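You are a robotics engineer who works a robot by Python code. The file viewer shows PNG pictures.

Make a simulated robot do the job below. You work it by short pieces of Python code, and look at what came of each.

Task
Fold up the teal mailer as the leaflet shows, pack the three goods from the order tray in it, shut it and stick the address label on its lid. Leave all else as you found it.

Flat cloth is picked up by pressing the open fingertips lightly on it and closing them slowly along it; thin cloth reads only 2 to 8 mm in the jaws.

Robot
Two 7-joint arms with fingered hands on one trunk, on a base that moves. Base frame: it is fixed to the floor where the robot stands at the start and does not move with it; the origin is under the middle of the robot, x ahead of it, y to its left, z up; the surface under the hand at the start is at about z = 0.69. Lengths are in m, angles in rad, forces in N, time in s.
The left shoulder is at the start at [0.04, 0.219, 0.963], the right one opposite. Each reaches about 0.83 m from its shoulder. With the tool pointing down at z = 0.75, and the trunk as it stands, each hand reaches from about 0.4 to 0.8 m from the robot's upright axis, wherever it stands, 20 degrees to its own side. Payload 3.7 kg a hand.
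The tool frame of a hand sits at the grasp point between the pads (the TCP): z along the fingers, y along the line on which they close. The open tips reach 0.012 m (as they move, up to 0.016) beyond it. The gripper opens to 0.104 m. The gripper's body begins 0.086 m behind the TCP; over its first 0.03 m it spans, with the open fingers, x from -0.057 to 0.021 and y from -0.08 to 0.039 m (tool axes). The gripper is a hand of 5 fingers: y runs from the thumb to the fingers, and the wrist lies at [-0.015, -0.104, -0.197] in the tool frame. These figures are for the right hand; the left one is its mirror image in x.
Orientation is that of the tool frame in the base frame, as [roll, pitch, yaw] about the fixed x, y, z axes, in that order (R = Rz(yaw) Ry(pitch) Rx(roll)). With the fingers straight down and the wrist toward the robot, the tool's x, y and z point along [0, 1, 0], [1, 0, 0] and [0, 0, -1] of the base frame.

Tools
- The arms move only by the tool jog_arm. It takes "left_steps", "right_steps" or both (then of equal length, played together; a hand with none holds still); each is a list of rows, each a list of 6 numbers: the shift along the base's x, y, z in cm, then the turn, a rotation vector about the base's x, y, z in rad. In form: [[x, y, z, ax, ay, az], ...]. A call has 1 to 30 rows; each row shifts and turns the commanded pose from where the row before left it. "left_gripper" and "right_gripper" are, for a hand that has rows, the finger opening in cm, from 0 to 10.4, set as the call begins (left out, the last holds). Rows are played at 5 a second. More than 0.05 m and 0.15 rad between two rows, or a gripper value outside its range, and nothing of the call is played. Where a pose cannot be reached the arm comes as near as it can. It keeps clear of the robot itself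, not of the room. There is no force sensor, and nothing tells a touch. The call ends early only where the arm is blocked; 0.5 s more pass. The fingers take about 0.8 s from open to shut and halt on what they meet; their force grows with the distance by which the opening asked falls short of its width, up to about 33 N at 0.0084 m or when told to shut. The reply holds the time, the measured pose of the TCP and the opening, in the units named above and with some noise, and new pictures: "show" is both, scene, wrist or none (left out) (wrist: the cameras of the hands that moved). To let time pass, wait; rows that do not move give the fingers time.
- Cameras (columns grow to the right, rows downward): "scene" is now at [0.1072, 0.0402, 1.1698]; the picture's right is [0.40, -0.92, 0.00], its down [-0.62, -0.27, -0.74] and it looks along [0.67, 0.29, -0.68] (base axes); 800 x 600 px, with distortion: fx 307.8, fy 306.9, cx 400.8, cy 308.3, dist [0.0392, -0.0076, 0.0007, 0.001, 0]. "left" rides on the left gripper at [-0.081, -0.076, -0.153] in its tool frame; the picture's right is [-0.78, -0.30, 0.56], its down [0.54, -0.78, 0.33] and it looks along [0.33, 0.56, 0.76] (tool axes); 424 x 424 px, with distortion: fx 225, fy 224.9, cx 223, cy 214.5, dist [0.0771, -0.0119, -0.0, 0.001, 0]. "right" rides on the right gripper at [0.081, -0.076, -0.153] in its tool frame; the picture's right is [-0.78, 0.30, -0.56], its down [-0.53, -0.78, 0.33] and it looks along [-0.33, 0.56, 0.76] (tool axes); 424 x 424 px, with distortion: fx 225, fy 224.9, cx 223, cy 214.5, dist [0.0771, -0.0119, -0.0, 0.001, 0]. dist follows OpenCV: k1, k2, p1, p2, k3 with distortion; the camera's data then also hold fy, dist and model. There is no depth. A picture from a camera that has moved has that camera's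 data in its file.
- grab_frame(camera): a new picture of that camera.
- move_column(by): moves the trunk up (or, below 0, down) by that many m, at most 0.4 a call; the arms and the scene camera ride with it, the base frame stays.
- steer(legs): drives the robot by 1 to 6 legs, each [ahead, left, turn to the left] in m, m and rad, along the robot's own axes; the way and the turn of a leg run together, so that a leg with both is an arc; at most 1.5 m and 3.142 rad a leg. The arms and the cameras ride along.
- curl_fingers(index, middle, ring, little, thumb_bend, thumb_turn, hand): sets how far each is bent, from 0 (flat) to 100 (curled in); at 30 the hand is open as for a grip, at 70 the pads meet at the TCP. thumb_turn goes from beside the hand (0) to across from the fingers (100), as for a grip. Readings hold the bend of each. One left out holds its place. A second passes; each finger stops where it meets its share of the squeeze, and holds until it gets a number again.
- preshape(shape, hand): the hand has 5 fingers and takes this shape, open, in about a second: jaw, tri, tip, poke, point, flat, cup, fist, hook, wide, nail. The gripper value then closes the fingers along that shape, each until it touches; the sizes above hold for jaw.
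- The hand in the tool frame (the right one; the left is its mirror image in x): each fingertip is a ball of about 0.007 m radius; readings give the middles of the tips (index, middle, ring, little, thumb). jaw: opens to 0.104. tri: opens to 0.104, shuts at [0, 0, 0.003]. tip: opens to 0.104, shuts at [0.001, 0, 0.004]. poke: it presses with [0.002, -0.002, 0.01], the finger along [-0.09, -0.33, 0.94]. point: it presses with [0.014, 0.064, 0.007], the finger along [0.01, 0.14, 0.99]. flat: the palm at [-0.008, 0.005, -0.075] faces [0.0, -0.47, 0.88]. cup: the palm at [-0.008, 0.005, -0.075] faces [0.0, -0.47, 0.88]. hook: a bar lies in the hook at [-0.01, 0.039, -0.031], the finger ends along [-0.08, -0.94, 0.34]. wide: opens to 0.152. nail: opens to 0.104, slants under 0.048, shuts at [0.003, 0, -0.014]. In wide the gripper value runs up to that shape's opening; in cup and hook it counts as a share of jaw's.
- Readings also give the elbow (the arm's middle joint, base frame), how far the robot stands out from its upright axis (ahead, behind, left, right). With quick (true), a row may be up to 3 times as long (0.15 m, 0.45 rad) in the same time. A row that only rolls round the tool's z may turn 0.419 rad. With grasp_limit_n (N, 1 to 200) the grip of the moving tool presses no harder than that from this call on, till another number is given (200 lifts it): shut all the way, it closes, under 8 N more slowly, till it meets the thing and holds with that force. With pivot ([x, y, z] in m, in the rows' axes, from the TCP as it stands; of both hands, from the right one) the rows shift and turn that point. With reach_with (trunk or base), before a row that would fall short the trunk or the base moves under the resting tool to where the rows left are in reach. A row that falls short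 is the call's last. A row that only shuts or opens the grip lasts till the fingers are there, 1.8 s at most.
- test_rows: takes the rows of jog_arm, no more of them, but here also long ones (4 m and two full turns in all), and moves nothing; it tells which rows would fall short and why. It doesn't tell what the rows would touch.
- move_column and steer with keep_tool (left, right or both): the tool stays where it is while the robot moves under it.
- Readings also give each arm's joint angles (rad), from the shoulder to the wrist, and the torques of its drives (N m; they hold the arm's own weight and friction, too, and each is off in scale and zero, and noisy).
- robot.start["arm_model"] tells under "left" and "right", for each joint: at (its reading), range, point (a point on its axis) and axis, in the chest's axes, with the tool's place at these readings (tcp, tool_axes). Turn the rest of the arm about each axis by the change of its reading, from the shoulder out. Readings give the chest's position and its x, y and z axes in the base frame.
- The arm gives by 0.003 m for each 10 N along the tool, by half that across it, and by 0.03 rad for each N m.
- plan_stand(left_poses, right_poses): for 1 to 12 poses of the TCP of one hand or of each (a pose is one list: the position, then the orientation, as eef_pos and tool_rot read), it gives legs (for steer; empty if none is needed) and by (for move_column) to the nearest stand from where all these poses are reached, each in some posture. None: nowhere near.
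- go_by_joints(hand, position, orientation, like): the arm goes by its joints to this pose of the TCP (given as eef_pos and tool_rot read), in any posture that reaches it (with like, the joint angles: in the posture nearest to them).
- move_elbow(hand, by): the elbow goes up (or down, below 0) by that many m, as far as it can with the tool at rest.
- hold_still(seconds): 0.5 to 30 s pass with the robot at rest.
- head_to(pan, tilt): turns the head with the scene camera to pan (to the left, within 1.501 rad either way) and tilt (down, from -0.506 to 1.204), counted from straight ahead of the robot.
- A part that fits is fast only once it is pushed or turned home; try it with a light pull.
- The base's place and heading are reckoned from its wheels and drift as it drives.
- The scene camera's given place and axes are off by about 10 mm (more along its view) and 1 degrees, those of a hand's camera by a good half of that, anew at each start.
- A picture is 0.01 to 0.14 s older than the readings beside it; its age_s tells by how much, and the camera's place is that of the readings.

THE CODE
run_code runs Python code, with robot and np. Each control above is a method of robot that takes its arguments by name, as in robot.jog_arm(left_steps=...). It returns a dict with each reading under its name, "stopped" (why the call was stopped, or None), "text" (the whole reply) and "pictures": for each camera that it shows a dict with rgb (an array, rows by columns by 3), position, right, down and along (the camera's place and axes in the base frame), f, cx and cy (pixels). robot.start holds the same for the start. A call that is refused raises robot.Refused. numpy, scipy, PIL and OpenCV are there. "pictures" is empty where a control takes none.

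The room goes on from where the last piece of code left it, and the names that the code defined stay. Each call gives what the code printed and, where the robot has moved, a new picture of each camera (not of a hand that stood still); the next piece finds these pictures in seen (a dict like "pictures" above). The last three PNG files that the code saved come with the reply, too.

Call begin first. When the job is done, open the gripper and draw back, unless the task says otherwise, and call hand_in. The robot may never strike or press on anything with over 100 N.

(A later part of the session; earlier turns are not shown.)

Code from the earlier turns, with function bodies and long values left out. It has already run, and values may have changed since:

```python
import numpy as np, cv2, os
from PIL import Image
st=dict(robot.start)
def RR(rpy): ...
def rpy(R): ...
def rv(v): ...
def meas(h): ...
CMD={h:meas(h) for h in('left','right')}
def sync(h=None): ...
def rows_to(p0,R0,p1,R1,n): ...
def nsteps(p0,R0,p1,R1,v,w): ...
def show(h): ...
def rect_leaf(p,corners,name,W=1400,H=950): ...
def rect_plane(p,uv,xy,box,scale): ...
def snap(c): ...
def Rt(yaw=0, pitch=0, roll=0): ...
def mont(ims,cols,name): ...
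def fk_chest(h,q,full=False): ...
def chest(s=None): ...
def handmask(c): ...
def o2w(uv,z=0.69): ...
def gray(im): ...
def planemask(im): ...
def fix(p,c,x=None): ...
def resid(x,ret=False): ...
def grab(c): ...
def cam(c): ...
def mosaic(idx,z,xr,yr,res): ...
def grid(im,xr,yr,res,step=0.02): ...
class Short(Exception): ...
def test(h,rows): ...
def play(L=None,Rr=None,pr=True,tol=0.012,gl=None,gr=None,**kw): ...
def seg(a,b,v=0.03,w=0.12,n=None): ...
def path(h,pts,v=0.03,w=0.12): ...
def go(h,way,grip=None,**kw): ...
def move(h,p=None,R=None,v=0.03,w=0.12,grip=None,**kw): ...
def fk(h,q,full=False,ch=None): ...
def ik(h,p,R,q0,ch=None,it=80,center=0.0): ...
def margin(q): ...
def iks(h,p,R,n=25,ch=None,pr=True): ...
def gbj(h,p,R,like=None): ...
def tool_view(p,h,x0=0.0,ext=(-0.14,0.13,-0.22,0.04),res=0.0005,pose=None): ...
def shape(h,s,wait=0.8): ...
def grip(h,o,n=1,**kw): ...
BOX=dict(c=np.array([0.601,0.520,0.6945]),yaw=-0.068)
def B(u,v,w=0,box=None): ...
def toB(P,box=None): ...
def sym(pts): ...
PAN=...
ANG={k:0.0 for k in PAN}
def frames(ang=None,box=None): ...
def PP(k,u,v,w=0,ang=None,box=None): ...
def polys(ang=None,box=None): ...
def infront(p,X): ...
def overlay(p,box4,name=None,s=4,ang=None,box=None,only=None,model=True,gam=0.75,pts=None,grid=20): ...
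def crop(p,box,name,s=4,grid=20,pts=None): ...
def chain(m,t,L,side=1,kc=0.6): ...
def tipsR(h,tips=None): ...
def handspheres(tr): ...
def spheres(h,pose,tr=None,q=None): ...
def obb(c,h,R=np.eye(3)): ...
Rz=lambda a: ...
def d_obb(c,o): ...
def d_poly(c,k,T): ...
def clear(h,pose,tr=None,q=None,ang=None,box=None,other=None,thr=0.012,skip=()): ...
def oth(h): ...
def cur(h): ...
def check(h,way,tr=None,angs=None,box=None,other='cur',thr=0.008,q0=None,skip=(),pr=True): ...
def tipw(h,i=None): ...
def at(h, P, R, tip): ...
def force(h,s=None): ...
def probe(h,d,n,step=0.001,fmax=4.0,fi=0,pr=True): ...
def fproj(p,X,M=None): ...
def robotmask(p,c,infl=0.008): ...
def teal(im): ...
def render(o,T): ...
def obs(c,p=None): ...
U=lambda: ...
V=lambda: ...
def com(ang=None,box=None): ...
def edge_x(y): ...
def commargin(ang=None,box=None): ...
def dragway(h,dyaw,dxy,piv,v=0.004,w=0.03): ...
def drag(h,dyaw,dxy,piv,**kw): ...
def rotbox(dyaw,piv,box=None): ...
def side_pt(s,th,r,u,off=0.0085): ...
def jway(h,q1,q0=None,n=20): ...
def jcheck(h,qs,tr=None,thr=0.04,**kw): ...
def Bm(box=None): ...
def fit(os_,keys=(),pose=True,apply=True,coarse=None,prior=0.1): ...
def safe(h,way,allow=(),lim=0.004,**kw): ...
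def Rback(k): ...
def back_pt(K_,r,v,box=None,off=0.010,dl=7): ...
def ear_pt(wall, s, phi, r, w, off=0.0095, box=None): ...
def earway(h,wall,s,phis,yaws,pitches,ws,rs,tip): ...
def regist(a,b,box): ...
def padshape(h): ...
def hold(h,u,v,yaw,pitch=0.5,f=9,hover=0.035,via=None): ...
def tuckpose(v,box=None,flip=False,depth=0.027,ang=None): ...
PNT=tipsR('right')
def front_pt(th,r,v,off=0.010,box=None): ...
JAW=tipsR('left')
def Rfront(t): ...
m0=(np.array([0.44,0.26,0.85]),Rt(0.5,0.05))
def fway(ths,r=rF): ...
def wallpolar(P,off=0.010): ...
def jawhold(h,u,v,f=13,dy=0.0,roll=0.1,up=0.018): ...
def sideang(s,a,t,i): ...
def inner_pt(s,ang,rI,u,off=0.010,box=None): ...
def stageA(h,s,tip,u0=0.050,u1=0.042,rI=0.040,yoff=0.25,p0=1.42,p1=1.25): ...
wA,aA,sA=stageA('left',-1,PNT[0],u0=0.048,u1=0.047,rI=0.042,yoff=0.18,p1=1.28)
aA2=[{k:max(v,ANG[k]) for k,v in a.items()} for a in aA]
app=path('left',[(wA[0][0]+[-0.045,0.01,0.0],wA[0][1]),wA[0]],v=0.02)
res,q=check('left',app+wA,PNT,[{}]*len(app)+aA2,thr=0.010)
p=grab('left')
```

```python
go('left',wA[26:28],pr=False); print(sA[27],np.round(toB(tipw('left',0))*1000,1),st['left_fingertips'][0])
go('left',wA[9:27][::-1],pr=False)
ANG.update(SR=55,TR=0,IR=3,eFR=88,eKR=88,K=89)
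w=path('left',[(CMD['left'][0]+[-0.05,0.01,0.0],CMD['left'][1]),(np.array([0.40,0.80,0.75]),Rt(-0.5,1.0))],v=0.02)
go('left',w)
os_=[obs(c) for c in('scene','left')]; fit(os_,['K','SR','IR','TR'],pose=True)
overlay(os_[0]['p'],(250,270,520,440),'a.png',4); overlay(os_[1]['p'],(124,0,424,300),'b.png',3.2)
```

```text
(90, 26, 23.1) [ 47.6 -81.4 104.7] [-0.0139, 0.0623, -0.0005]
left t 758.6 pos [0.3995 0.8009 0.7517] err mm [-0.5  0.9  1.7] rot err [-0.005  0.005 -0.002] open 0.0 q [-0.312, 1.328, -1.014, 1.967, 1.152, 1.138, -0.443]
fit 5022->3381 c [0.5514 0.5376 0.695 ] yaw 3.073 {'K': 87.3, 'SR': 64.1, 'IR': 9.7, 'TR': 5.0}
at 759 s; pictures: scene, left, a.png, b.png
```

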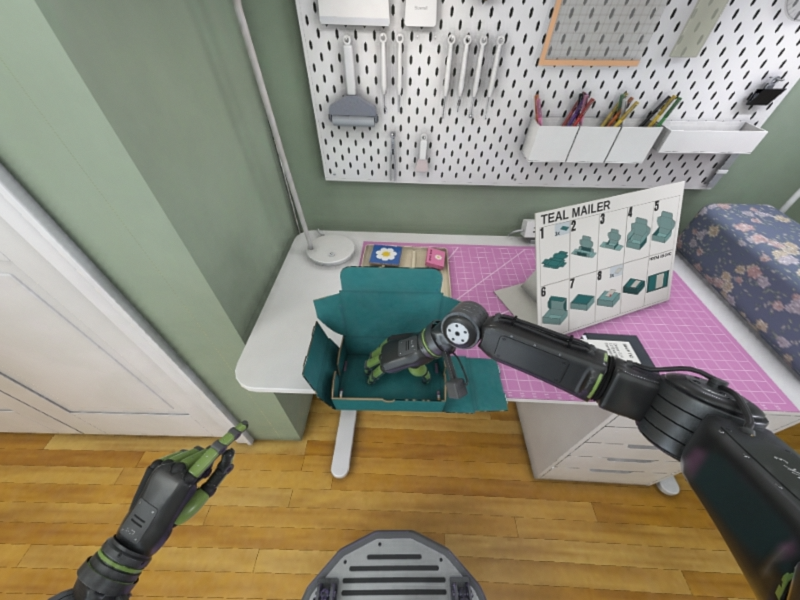

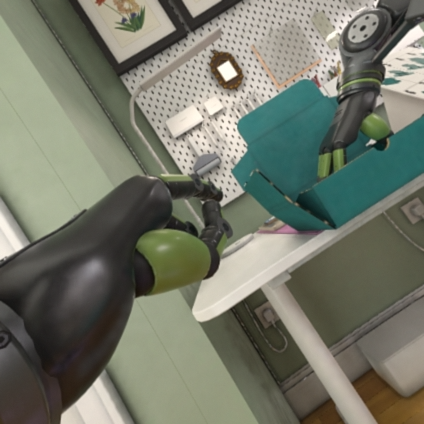

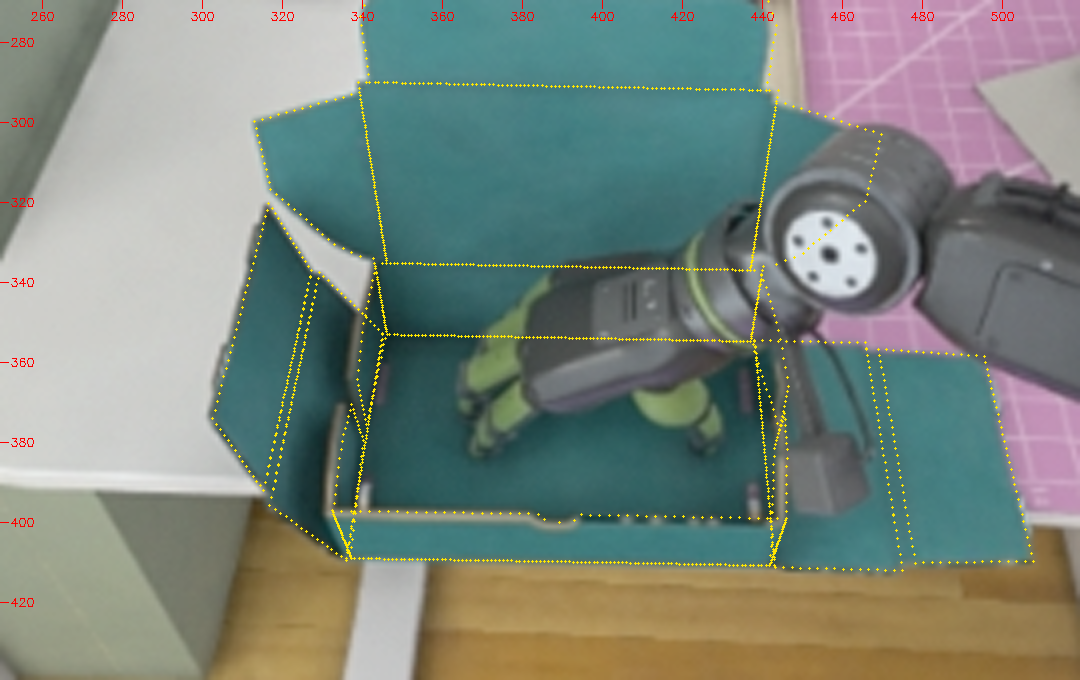

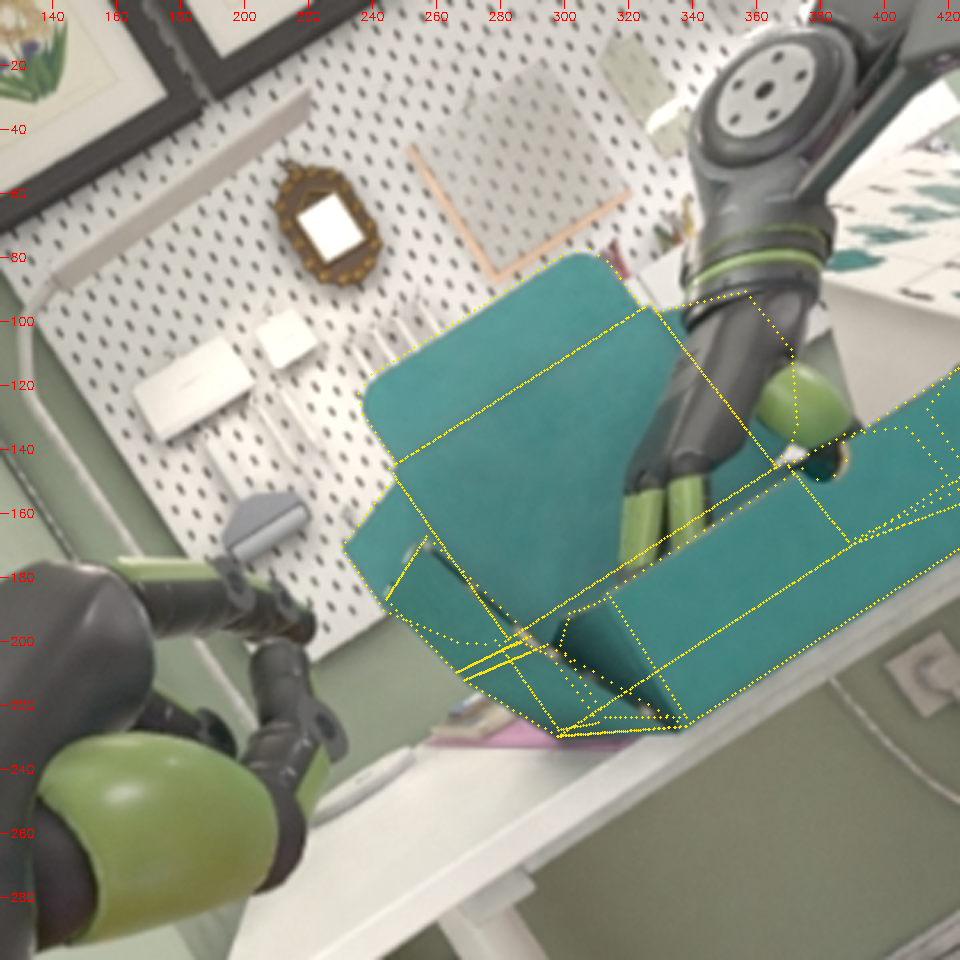

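```python
ANG.update(eFR=84,eKR=85)
shape('left','poke')
mL=(np.array([0.45,0.86,0.86]),Rt(-0.6,0.05)); qdL,e=ik('left',*mL,[0.698,1.567,-0.906,2.365,1.182,-0.763,0.372]); print(np.round(qdL,2),e,margin(qdL))
move('left',np.array([0.39,0.85,0.75]))
jcheck('left',jway('left',qdL),thr=0.08)
gbj('left',*mL,like=qdL)
shape('left','jaw'); grip('left',6.0,3); J6=tipsR('left'); print(J6)
move('right',CMD['right'][0]+[0,0,0.018],v=0.006)
w=path('right',[(B(0.03,0.02,0.12),CMD['right'][1]),(B(0.08,0.14,0.18),Rt(1.2,0,-0.05)),m0],v=0.025)
go('right',safe('right',w))
RL=Rt(-1.57+BOX['yaw']-np.pi,0,0.06)
w=path('left',[(B(0.10,-0.24,0.21),Rt(-1.1,0,0.05)),(B(0.04,-0.04,0.19),RL),(B(0.01,-0.04,0.04),RL)],v=0.025)
res,q=check('left',w+[(B(0.003,-0.04,0.011),RL)],thr=0.03)
```

```text
[ 0.61  1.83 -0.96  2.32  1.45 -0.49  0.06] 1.3602769151165843e-07 0.1914190941998113
left t 764.8 pos [0.3906 0.8502 0.7507] err mm [0.6 0.2 0.7] rot err [-0.006  0.004  0.   ] open 0.0 q [-0.351, 1.415, -1.025, 1.88, 1.121, 1.26, -0.307]
{}
[[0.41, 0.84, 0.75], [0.45, 0.83, 0.76], [0.48, 0.83, 0.78], [0.48, 0.83, 0.81], [0.47, 0.84, 0.84]]
left t 768.2 pos [0.4501 0.8601 0.8606] err mm [0.1 0.1 0.6] rot err [-0.004 -0.    -0.002] open 0.0 q [0.565, 1.841, -0.913, 2.325, 1.48, -0.478, 0.052]
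[[ 0.0062  0.0369  0.0038]
 [-0.0112  0.0368  0.0034]
 [-0.0271  0.0384 -0.0005]
 [-0.0426  0.0387 -0.0131]
 [-0.0002 -0.0382  0.0033]]
right t 773.6 pos [0.5478 0.5208 0.7159] err mm [-0.4  0.2 -0.6] rot err [ 0.    -0.005 -0.   ] open 0.101 q [0.949, 0.496, -1.297, 1.58, 1.325, -0.934, -0.665]
right n 17 margin 0.15 ikerr 0.0000 {}
right t 778.0 pos [0.4384 0.2584 0.8497] err mm [-1.6 -1.6 -0.3] rot err [ 0.003 -0.008 -0.001] open 0.101 q [0.784, 1.607, -1.066, 2.37, 1.136, -0.684, 0.379]
left n 22 margin 0.20 ikerr 0.0000 {'idxT~base': (-2, 21), 'thbT~base': (-1, 21), 'midT~base': (0, 21), 'idxT~desk': (3, 21), 'thbT~desk': (3, 21), 'midT~desk': (4, 21), 'ringT~base': (5, 21), 'ringT~desk': (9, 21), 'mid~base': (10, 21), 'idx~base': (11, 21), 'mid~desk': (14, 21), 'idx~desk': (15, 21), 'ring~base': (17, 21), 'thb~base': (17, 21), 'litT~base': (18, 21), 'flange~IR': (18, 21), 'thb~eFR': (19, 20), 'thb~eKR': (20, 21), 'thbT~eFR': (20, 20), 'thbT~eKR': (21, 21), 'litT~K': (21, 21), 'ring~desk': (21, 21), 'thbT~SR': (21, 21), 'thb~desk': (22, 21), 'litT~desk': (23, 21), 'palm~lid': (23, 21), 'lit~K': (23, 21), 'thb~SR': (24, 21), 'lit~lid': (27, 21), 'wrist~dR': (29, 21), 'wrist~IR': (30, 21)}
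at 778 s; pictures: scene, right, left
```

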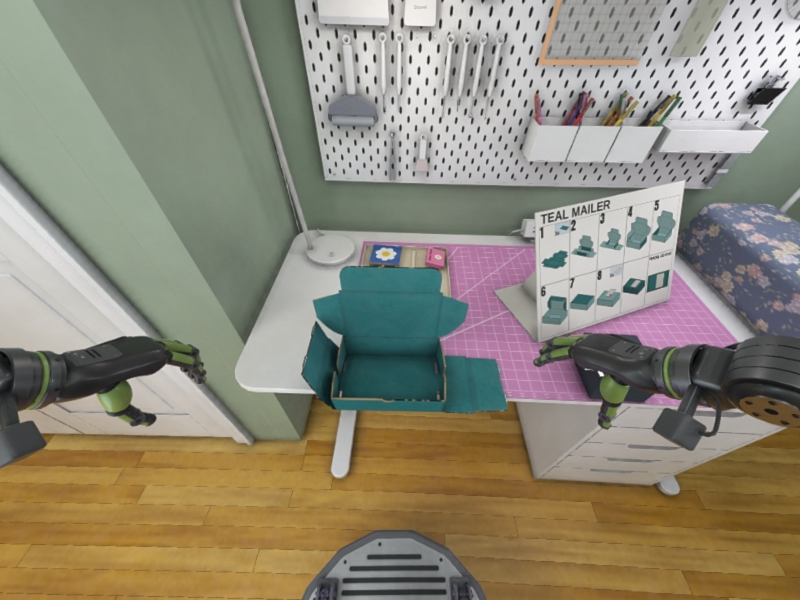

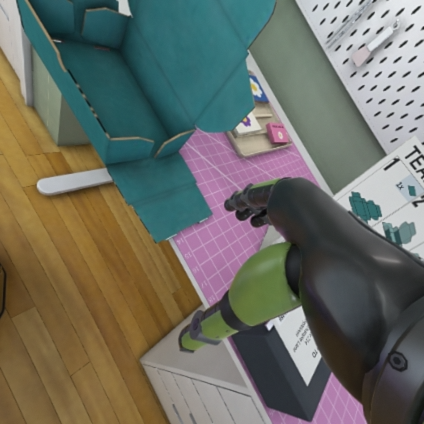

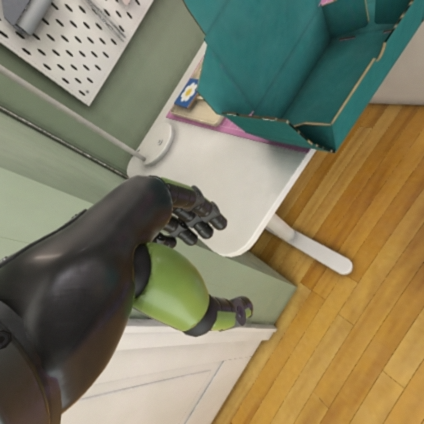

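```python
os_=[obs(c) for c in('scene','left','right')]; fit(os_,['K','SR','IR','SL'],pose=True)
overlay(os_[0]['p'],(270,260,520,440),'a.png',4)
go('left',safe('left',w,pr=False))
jawhold('left',0.003,-0.04,roll=0.06)
shape('right','poke')
mid=(np.array([0.36,0.27,0.70]),Rt(0.38,1.15))
qm,e=ik('right',*mid,[-0.54,0.82,-0.59,1.59,0.62,1.11,-0.17],center=0.1); print(np.round(qm,2),e,margin(qm))
jcheck('right',jway('right',qm),thr=0.08)
```

```text
fit 7235->6676 c [0.5526 0.5395 0.695 ] yaw 3.071 {'K': 88.0, 'SR': 64.6, 'IR': 10.2, 'SL': -0.2}
left t 782.7 pos [0.5457 0.5773 0.7358] err mm [ 1.6 -0.9  0.8] rot err [-0.002  0.     0.006] open 0.061 q [0.813, 0.539, -1.033, 1.62, 1.344, -1.15, -0.801]
left n 5 margin 0.86 ikerr 0.0000 {'idxT~base': (2, 4), 'thbT~base': (2, 4), 'midT~base': (3, 4), 'idxT~desk': (6, 4), 'thbT~desk': (7, 4), 'midT~desk': (8, 4)}
hold [  3.   -0.5 -15.2] [[8.2, 1.2, 7.1], [-9.6, 0.8, 9.7], [0.3, -67.9, 8.7]]
[-0.48  1.   -0.75  1.64  0.81  1.21 -0.24] 1.8770252058345665e-16 0.6706044555206585
{'idxT~IL': (34, 14), 'idx~IL': (48, 14), 'idxT~desk': (53, 13), 'thb~IL': (58, 13), 'thbT~IL': (59, 13), 'idxT~TL': (60, 13), 'idxT~SL': (65, 13), 'mid~IL': (65, 13), 'midT~IL': (66, 13), 'idx~desk': (66, 13)}
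[[0.45, 0.27, 0.84], [0.48, 0.3, 0.81], [0.49, 0.32, 0.78], [0.47, 0.31, 0.74], [0.42, 0.29, 0.72]]
at 792 s; pictures: scene, right, left, a.png
```

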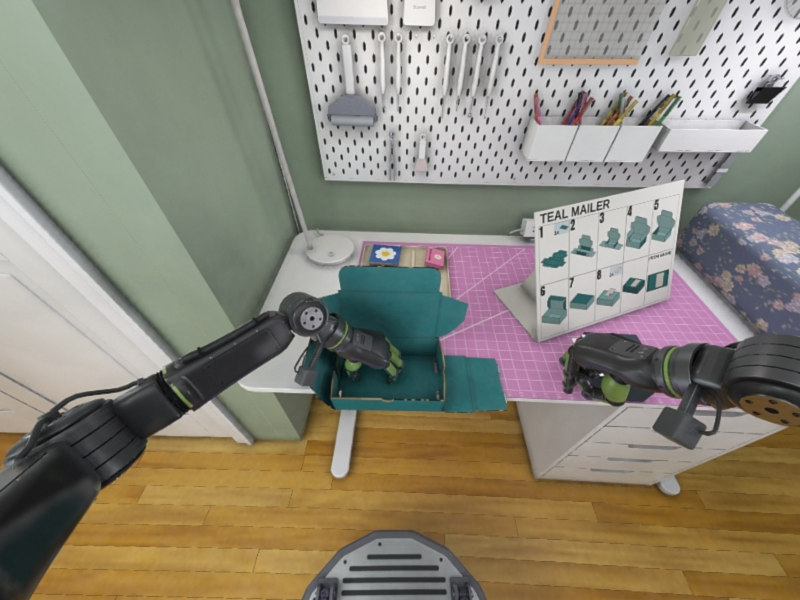

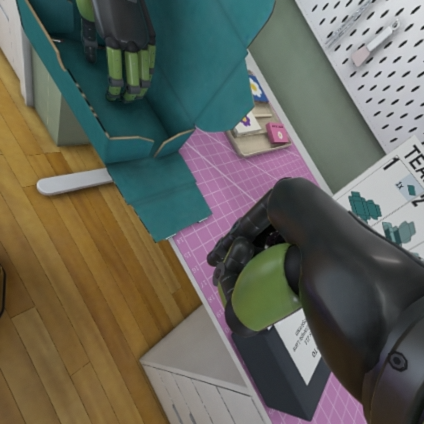

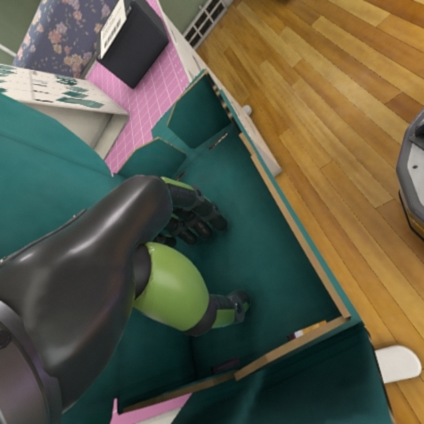

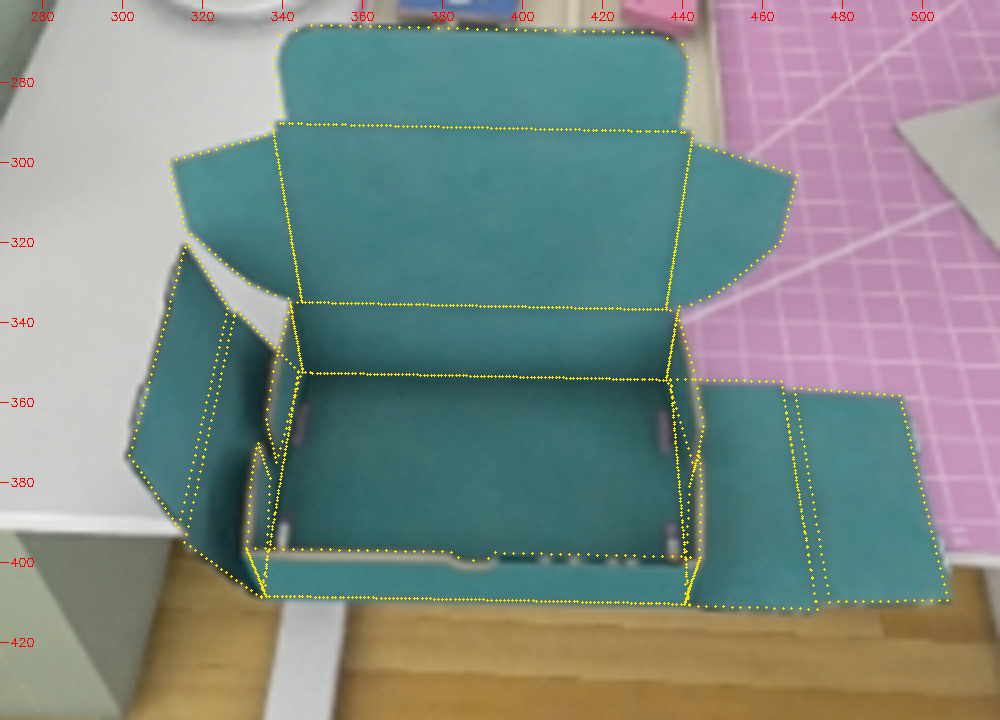

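```python
mid=(np.array([0.36,0.27,0.735]),Rt(0.38,1.1))
qm,e=ik('right',*mid,qm,center=0.1); jcheck('right',jway('right',qm),thr=0.08)
gbj('right',*mid,like=qm); shape('right','point')
wA,aA,sA=stageA('right',1,PNT[0],u0=0.048,u1=0.047,rI=0.042,yoff=0.22,p1=1.28)
aA2=[{k:max(v,ANG[k]) for k,v in a.items()} for a in aA]
app=path('right',[(wA[0][0]+[-0.06,0.0,0.0],wA[0][1]),wA[0]],v=0.02)
res,q=check('right',app+wA,PNT,[{}]*len(app)+aA2,thr=0.010); print(np.round(q,2),len(app))
go('right',safe('right',app,pr=False))
go('right',wA[:13]); print(sA[12],np.round(toB(tipw('right',0))*1000,1),st['right_fingertips'][0])
p=grab('scene'); overlay(p,(340,290,560,460),'a.png',4.5,ang=aA[12],pts=tipw('right'))
```

```text
{'idxT~IL': (65, 13), 'idxT~TL': (77, 12), 'idx~IL': (78, 13), 'idxT~SL': (80, 12)}
[[0.44, 0.27, 0.84], [0.46, 0.3, 0.81], [0.46, 0.32, 0.78], [0.44, 0.32, 0.76], [0.4, 0.3, 0.74]]
right t 795.9 pos [0.3592 0.2696 0.7365] err mm [-0.8 -0.4  1.5] rot err [-0.     0.    -0.001] open 0.0 q [-0.415, 1.201, -0.913, 1.838, 1.012, 1.23, -0.386]
right n 40 margin 0.40 ikerr 0.0000 {'idx~IL': (-2, 13), 'idxT~IL': (-1, 13), 'thb~F': (4, 38), 'thbT~F': (4, 39), 'mid~F': (5, 39), 'mid~eFL': (6, 39), 'mid~SL': (7, 39), 'idxT~desk': (7, 13), 'thb~eFL': (7, 34), 'thbT~eFL': (8, 34), 'mid~TL': (9, 39), 'mid~IL': (9, 39), 'thb~SL': (9, 32), 'thbT~IL': (10, 34)}
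[-0.23  0.38 -0.74  1.67  0.84  0.88 -0.73] 11
right t 801.6 pos [0.4836 0.3099 0.6087] err mm [ 1.4  0.3 -2. ] rot err [-0.     0.001  0.003] open 0.0 q [0.079, 0.356, -0.913, 0.663, 0.768, 1.569, -0.087]
right t 804.7 pos [0.4824 0.3479 0.7188] err mm [ 0.5  0.1 -0.8] rot err [0.001 0.    0.003] open 0.0 q [-0.12, 0.646, -0.867, 1.524, 0.939, 1.173, -0.511]
(np.float64(42.0), np.float64(17.0), np.float64(15.0)) [ 45.6 179.6  87.6] [0.0138, 0.0653, 0.0002]
at 805 s; pictures: scene, right, a.png
```

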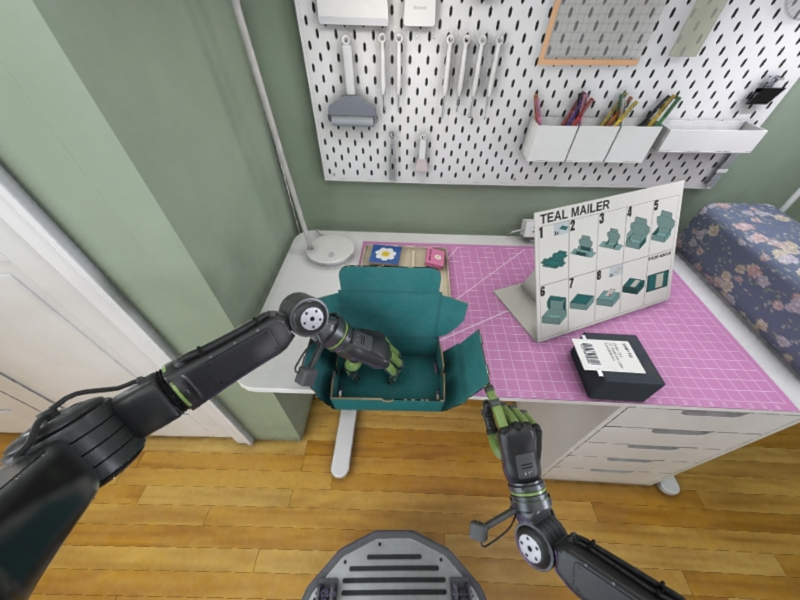

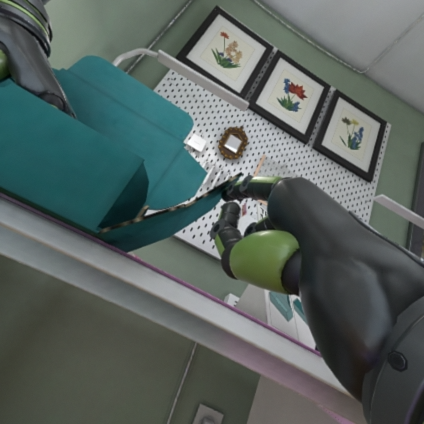

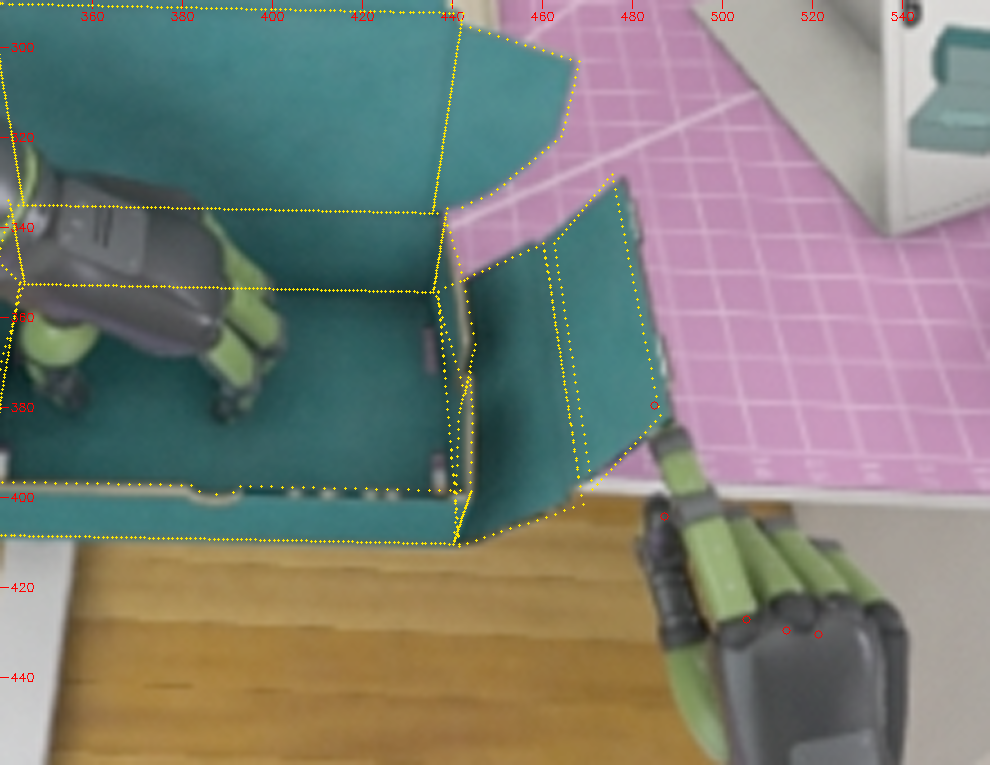

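```python
go('right',wA[13:],pr=False); print(sA[-1],np.round(toB(tipw('right',0))*1000,1),st['right_fingertips'][0])
p=grab('scene'); overlay(p,(340,290,540,440),'a.png',5,ang=aA[-1],pts=tipw('right'))
p=grab('left'); overlay(p,(60,20,360,320),'b.png',3.2,ang=aA[-1],pts=tipw('right'))
go('right',wA[9:-1][::-1],pr=False)
ANG.update(SL=64,TL=5,IL=10,eFL=86,eKL=85)
w=path('right',[(CMD['right'][0]+[-0.05,-0.01,0.0],CMD['right'][1]),(np.array([0.38,0.25,0.76]),Rt(0.42,1.0))],v=0.02)
go('right',w); shape('right','poke')
os_=[obs(c) for c in('scene','right')]; fit(os_,['K','SL','IL','TL'],pose=True)
overlay(os_[0]['p'],(270,260,520,440),'c.png',4)
m1=(np.array([0.44,0.22,0.87]),Rt(0.7,0.05)); qd,e=ik('right',*m1,[0.86,1.58,-1.12,2.36,1.15,-0.71,0.37]); print(np.round(qd,2),e)
jcheck('right',jway('right',qd),thr=0.08)
```

```text
(90, 29, 25.8) [ 44.8  75.7 102.1] [0.0136, 0.0637, 0.0002]
right t 814.9 pos [0.3812 0.2509 0.7572] err mm [ 1.2  0.9 -2.8] rot err [ 0.002 -0.001 -0.004] open 0.0 q [-0.456, 1.353, -0.812, 1.936, 1.101, 1.108, -0.339]
fit 4011->3819 c [0.5532 0.5416 0.695 ] yaw 3.061 {'K': 87.3, 'SL': 59.2, 'IL': 11.8, 'TL': 7.1}
[ 0.89  1.67 -1.08  2.21  1.68 -0.71 -0.28] 4.988194694921544e-09
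{'idxT~desk': (71, 6), 'lit~label': (73, 8), 'litT~label': (73, 8), 'ring~label': (75, 8), 'ringT~label': (75, 8)}
[[0.4, 0.25, 0.76], [0.45, 0.26, 0.76], [0.48, 0.25, 0.78], [0.48, 0.24, 0.81], [0.47, 0.23, 0.84]]
at 817 s; pictures: scene, right, a.png, b.png, c.png
```

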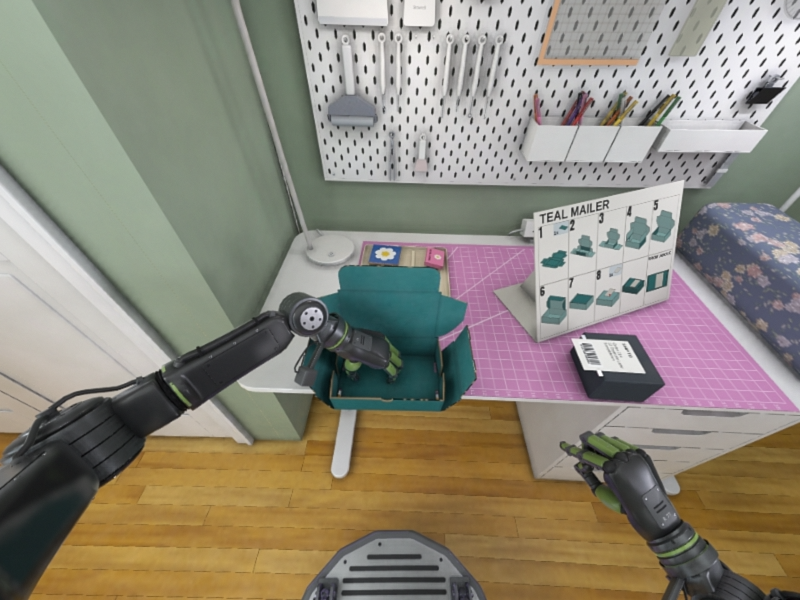

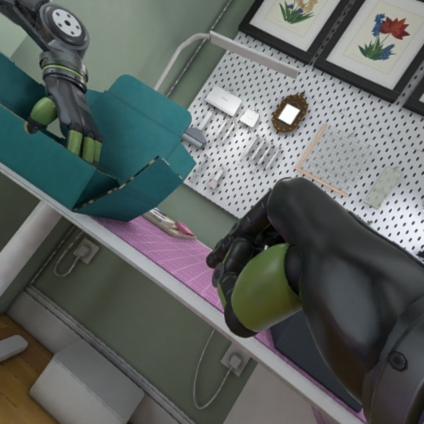

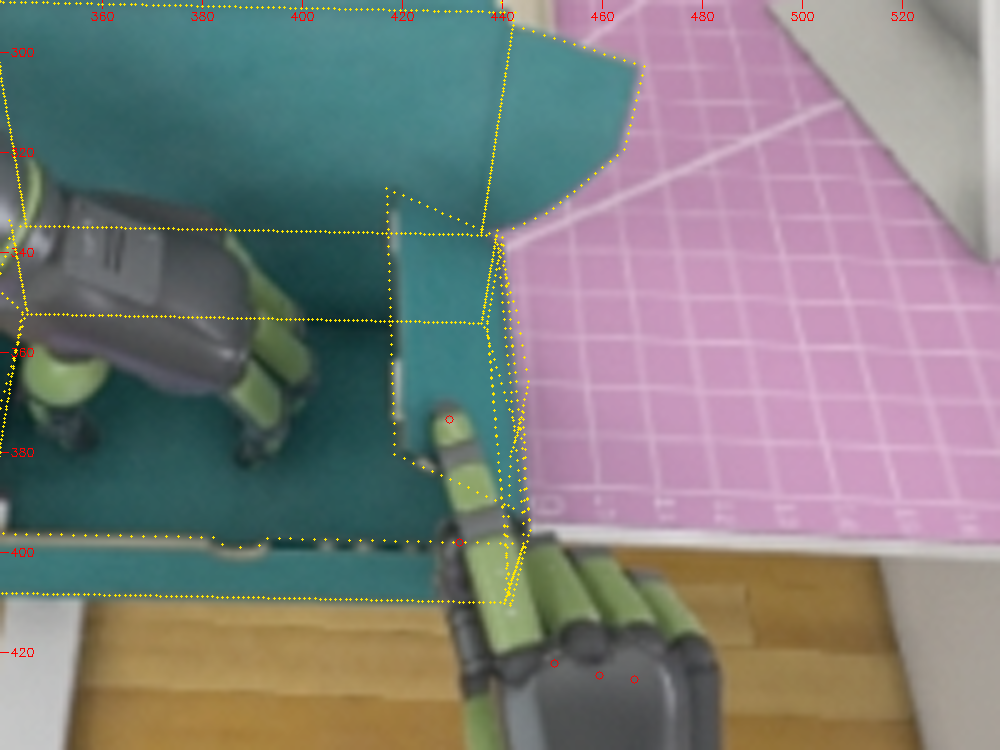

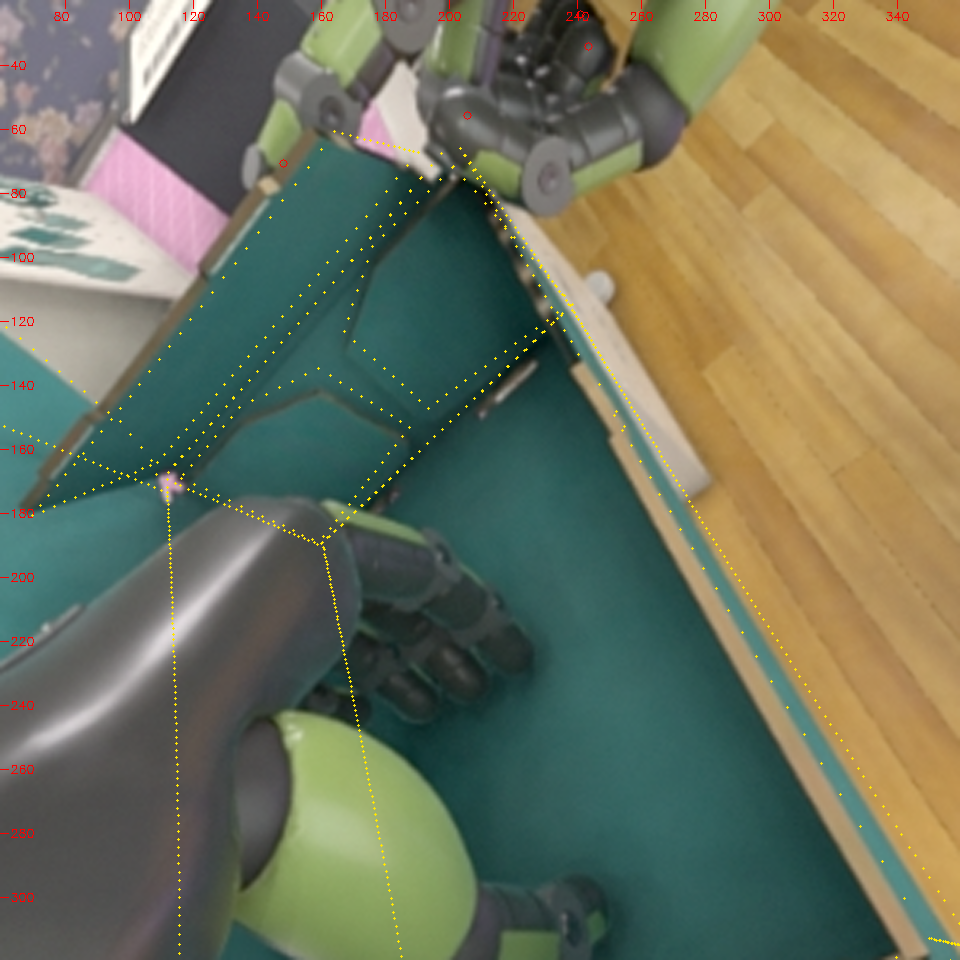

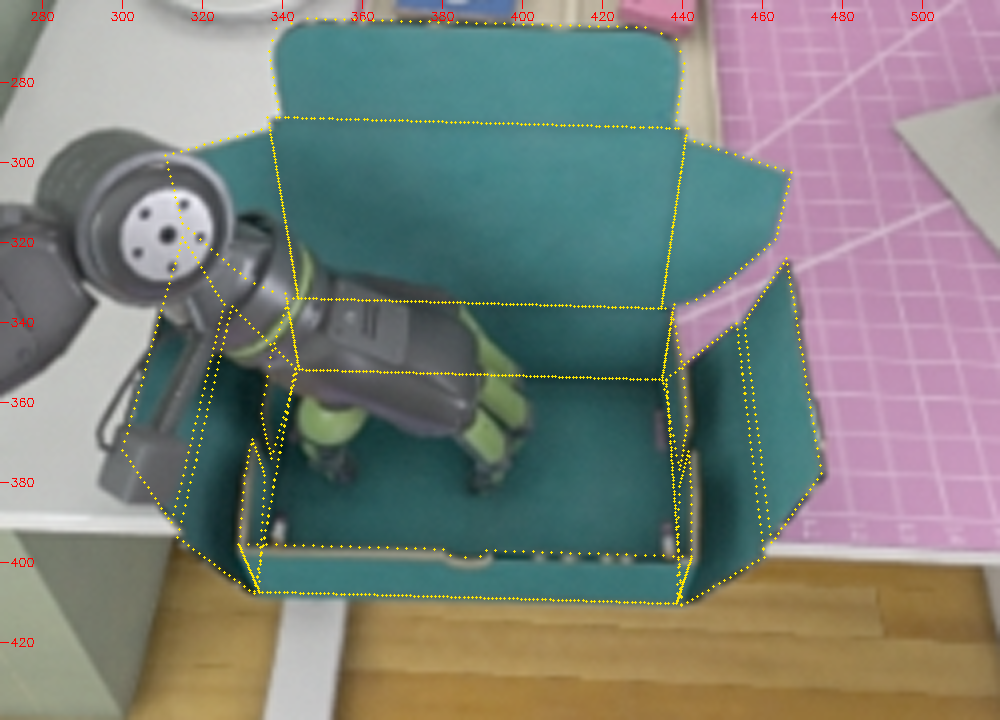

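```python
BOX.update(c=np.array([0.5528,0.540,0.695]),yaw=3.068)
gbj('right',*m1,like=qd); shape('right','jaw'); grip('right',5.1,3,grasp_limit_n=12)
J0=np.array([[0.006,0.007,0.004],[-0.011,0.007,0.004],[-0.027,0.008,0],[-0.042,0.01,-0.012],[0,-0.008,0.003]])
def jawtips(o):
    if o<=0.06: return J0+(J6-J0)*o/0.06
    return J6+(JAW-J6)*(o-0.06)/0.044
def splitS(S):
    if S<=70: return S*0.53,S*0.47
    t=min(37+(S-70),90); return t,S-t
def rollpose(h,s,a,S,pitch=None,o=None,wT=None,u0=0.012,rI=0.040,back=0.0):
    ang=sideang(s,a,*splitS(S)); F=toB(inner_pt(s,ang,rI,0,off=0.010+back)); Fv,Fw=s*F[1],F[2]
    if wT is not None:
        pitch=np.arctan2(Fw-wT,0.118-Fv); o=np.hypot(Fw-wT,0.118-Fv)-0.015
    R=Rt(s*np.pi/2+BOX['yaw']-np.pi,pitch)
    pose=at(h,B(u0,s*Fv,Fw),R,[0,o/2+0.0075,0.0035])
    return pose,o,pitch,ang
for S,wT in((90,0.0435),(100,0.041),(110,0.038),(120,0.036),(130,0.033),(140,0.031),(150,0.029),(160,0.027),(170,0.025),(180,0.024)):
    ps,o,pt,ang=rollpose('right',1,90,S,wT=wT)
    q,e=ik('right',*ps,st['right_joint angles'],center=0.1)
    c=clear('right',ps,jawtips(o),q,dict(ang,eFL=90,eKL=90),other=cur('left'),thr=0.010)
    print(S,'o %.4f pitch %.2f'%(o,pt),np.round(toB(ps[0])*1000,1),'m%.2f'%margin(q),{k:round(d*1000) for k,d in sorted(c.items(),key=lambda x:x[1])})
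seq=[(60,19,0.018),(60,19,0.006),(62,22,0),(66,25,0),(70,28,0),(75,30,0),(80,30,0),(85,30,0),(90,32,0),(90,40,0),(90,48,0),(90,56,0),(90,64,0),(90,72,0),(90,80,0),(90,90,0)]
B1=[rollpose('right',1,a,S,pitch=0.55,o=0.051,back=b) for a,S,b in seq]
app=path('right',[(B1[0][0][0]+[-0.02,-0.03,0.04],B1[0][0][1]),B1[0][0]],v=0.02)
res,q=check('right',app+[b[0] for b in B1],jawtips(0.051),[{}]*len(app)+[b[3] for b in B1],thr=0.012); print(np.round(q,2),len(app))
```

```text
right t 821.0 pos [0.4403 0.2211 0.8702] err mm [0.3 1.1 0.2] rot err [ 0.003 -0.007  0.   ] open 0.0 q [0.831, 1.682, -1.03, 2.213, 1.707, -0.686, -0.3]
90 o 0.0510 pitch 0.55 [12.  91.6 63.6] m0.89 {'idxT~IL': 1, 'midT~IL': 1, 'thbT~SL': 2, 'thbT~eFL': 5, 'ringT~IL': 5}
100 o 0.0497 pitch 0.46 [12.  90.5 58.5] m0.94 {'idxT~IL': 1, 'midT~IL': 1, 'thbT~SL': 2, 'thbT~eFL': 5, 'ringT~IL': 5}
110 o 0.0478 pitch 0.38 [12.  90.1 52.9] m0.97 {'idxT~IL': 1, 'midT~IL': 1, 'thbT~SL': 2, 'thbT~eFL': 5, 'ringT~IL': 5, 'mid~OTHER': 8, 'midT~OTHER': 9}
120 o 0.0446 pitch 0.29 [12.  90.4 47.9] m0.95 {'idxT~IL': 1, 'midT~IL': 1, 'thbT~SL': 2, 'mid~OTHER': 4, 'ringT~IL': 5, 'midT~OTHER': 5, 'thbT~eFL': 5, 'ringT~OTHER': 9, 'ring~OTHER': 9}
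130 o 0.0411 pitch 0.23 [12.  91.5 42.9] m0.94 {'idxT~IL': 1, 'midT~IL': 1, 'thbT~SL': 2, 'mid~OTHER': 3, 'midT~OTHER': 3, 'ringT~IL': 4, 'thbT~eFL': 5, 'ring~OTHER': 7, 'ringT~OTHER': 7}
140 o 0.0366 pitch 0.17 [12.  93.2 38.8] m0.94 {'idxT~IL': 1, 'midT~IL': 1, 'thbT~SL': 2, 'ringT~IL': 4, 'mid~OTHER': 4, 'thbT~eFL': 5, 'midT~OTHER': 5, 'ring~OTHER': 7, 'ringT~OTHER': 7}
150 o 0.0315 pitch 0.12 [12.  95.3 35.2] m0.93 {'idxT~IL': 1, 'midT~IL': 1, 'thbT~SL': 2, 'ringT~IL': 4, 'thbT~eFL': 5, 'mid~OTHER': 5, 'ring~OTHER': 8, 'midT~OTHER': 9, 'ringT~OTHER': 10, 'litT~IL': 10}
160 o 0.0257 pitch 0.07 [12.  98.  31.9] m0.93 {'idxT~IL': 1, 'midT~IL': 1, 'thbT~SL': 2, 'ringT~IL': 3, 'mid~OTHER': 4, 'thbT~eFL': 5, 'litT~IL': 8}
170 o 0.0193 pitch 0.04 [ 12.  101.   29.2] m0.93 {'midT~IL': 1, 'idxT~IL': 1, 'thbT~SL': 2, 'ringT~IL': 3, 'thbT~eFL': 5, 'litT~IL': 6, 'mid~OTHER': 7}
180 o 0.0125 pitch 0.00 [ 12.  104.2  27.5] m0.92 {'midT~IL': 1, 'idxT~IL': 1, 'ringT~IL': 2, 'thbT~SL': 2, 'litT~IL': 4, 'thbT~eFL': 5, 'idxT~eFL': 5, 'ringT~eKL': 7, 'midT~eFL': 7, 'midT~eKL': 7, 'midT~SL': 8, 'idxT~SL': 8, 'litT~eKL': 8, 'ringT~SL': 9, 'thbT~IL': 9, 'idx~IL': 10, 'lit~IL': 10, 'mid~OTHER': 10}
right n 27 margin 0.36 ikerr 0.0000 {'mid~IL': (-4, 13), 'midT~IL': (-4, 13), 'ring~IL': (-1, 13), 'idx~IL': (-1, 13), 'ringT~IL': (0, 13), 'idxT~IL': (0, 13), 'thbT~eFL': (1, 26), 'thbT~SL': (2, 26), 'litT~IL': (7, 13), 'thbT~TL': (10, 24), 'lit~IL': (12, 13)}
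[ 0.47  0.54 -0.55  1.48  1.81 -1.2  -1.32] 11
at 825 s; pictures: scene, right
```

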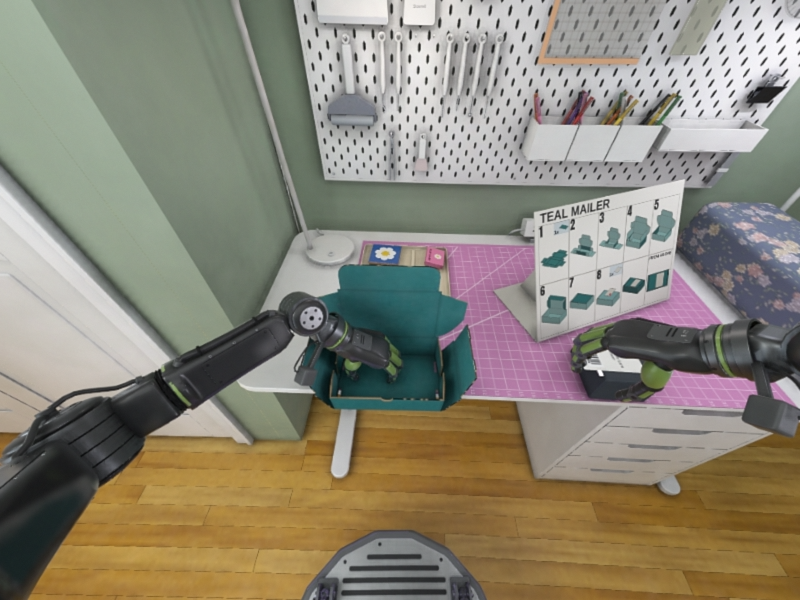

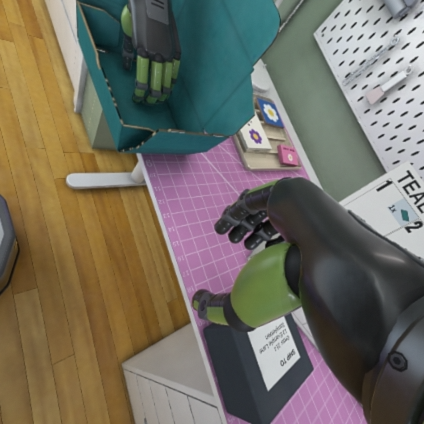

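```python
go('right',safe('right',app,pr=False))
def rep(h,ang,name=None):
    t=np.round(toB(tipw(h))*1000,1); print('tips',t[[0,1,2,4]].tolist(),'open',st[h+'_opening'],'bend',st[h+'_bend'])
    if name:
        p=grab('scene'); a=overlay(p,(350,300,500,440) if h=='right' else (280,300,430,440),None,4.3,ang=ang,pts=tipw(h),only=[k for k in PAN if k[0] in'STIF'])
        o=oth(h); p=grab(o); b=overlay(p,(70,20,330,280) if o=='left' else (110,20,370,280),None,2.3,ang=ang,pts=tipw(h),only=[k for k in PAN if k[0] in'STIF'])
        H=max(a.shape[0],b.shape[0]); im=np.zeros((H,a.shape[1]+b.shape[1],3),np.uint8); im[:a.shape[0],:a.shape[1]]=a; im[:b.shape[0],a.shape[1]:]=b; Image.fromarray(im).save(name)
go('right',[b[0] for b in B1[1:12]],pr=False); rep('right',B1[11][3],'a.png')
go('right',[b[0] for b in B1[12:]],pr=False); rep('right',B1[-1][3],'b.png')
```

```text
right t 827.6 pos [0.527  0.3332 0.7763] err mm [ 1.4 -1.3 -0.4] rot err [-0.008  0.002 -0.002] open 0.0503 q [0.775, 0.969, -1.068, 1.398, 2.438, -1.122, -1.667]
tips [[16.4, 78.0, 99.6], [0.1, 78.0, 99.3], [-17.5, 78.8, 103.5], [10.8, 133.9, 66.6]] open 0.0503 bend [51.0, 51.0, 51.0, 51.0, 51.0, 100.0]
tips [[16.1, 62.5, 76.8], [-2.0, 60.6, 77.8], [-18.6, 64.0, 80.5], [9.7, 119.2, 43.6]] open 0.0514 bend [50.0, 50.0, 51.0, 51.0, 51.0, 100.0]
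at 832 s; pictures: scene, right, a.png, b.png
```

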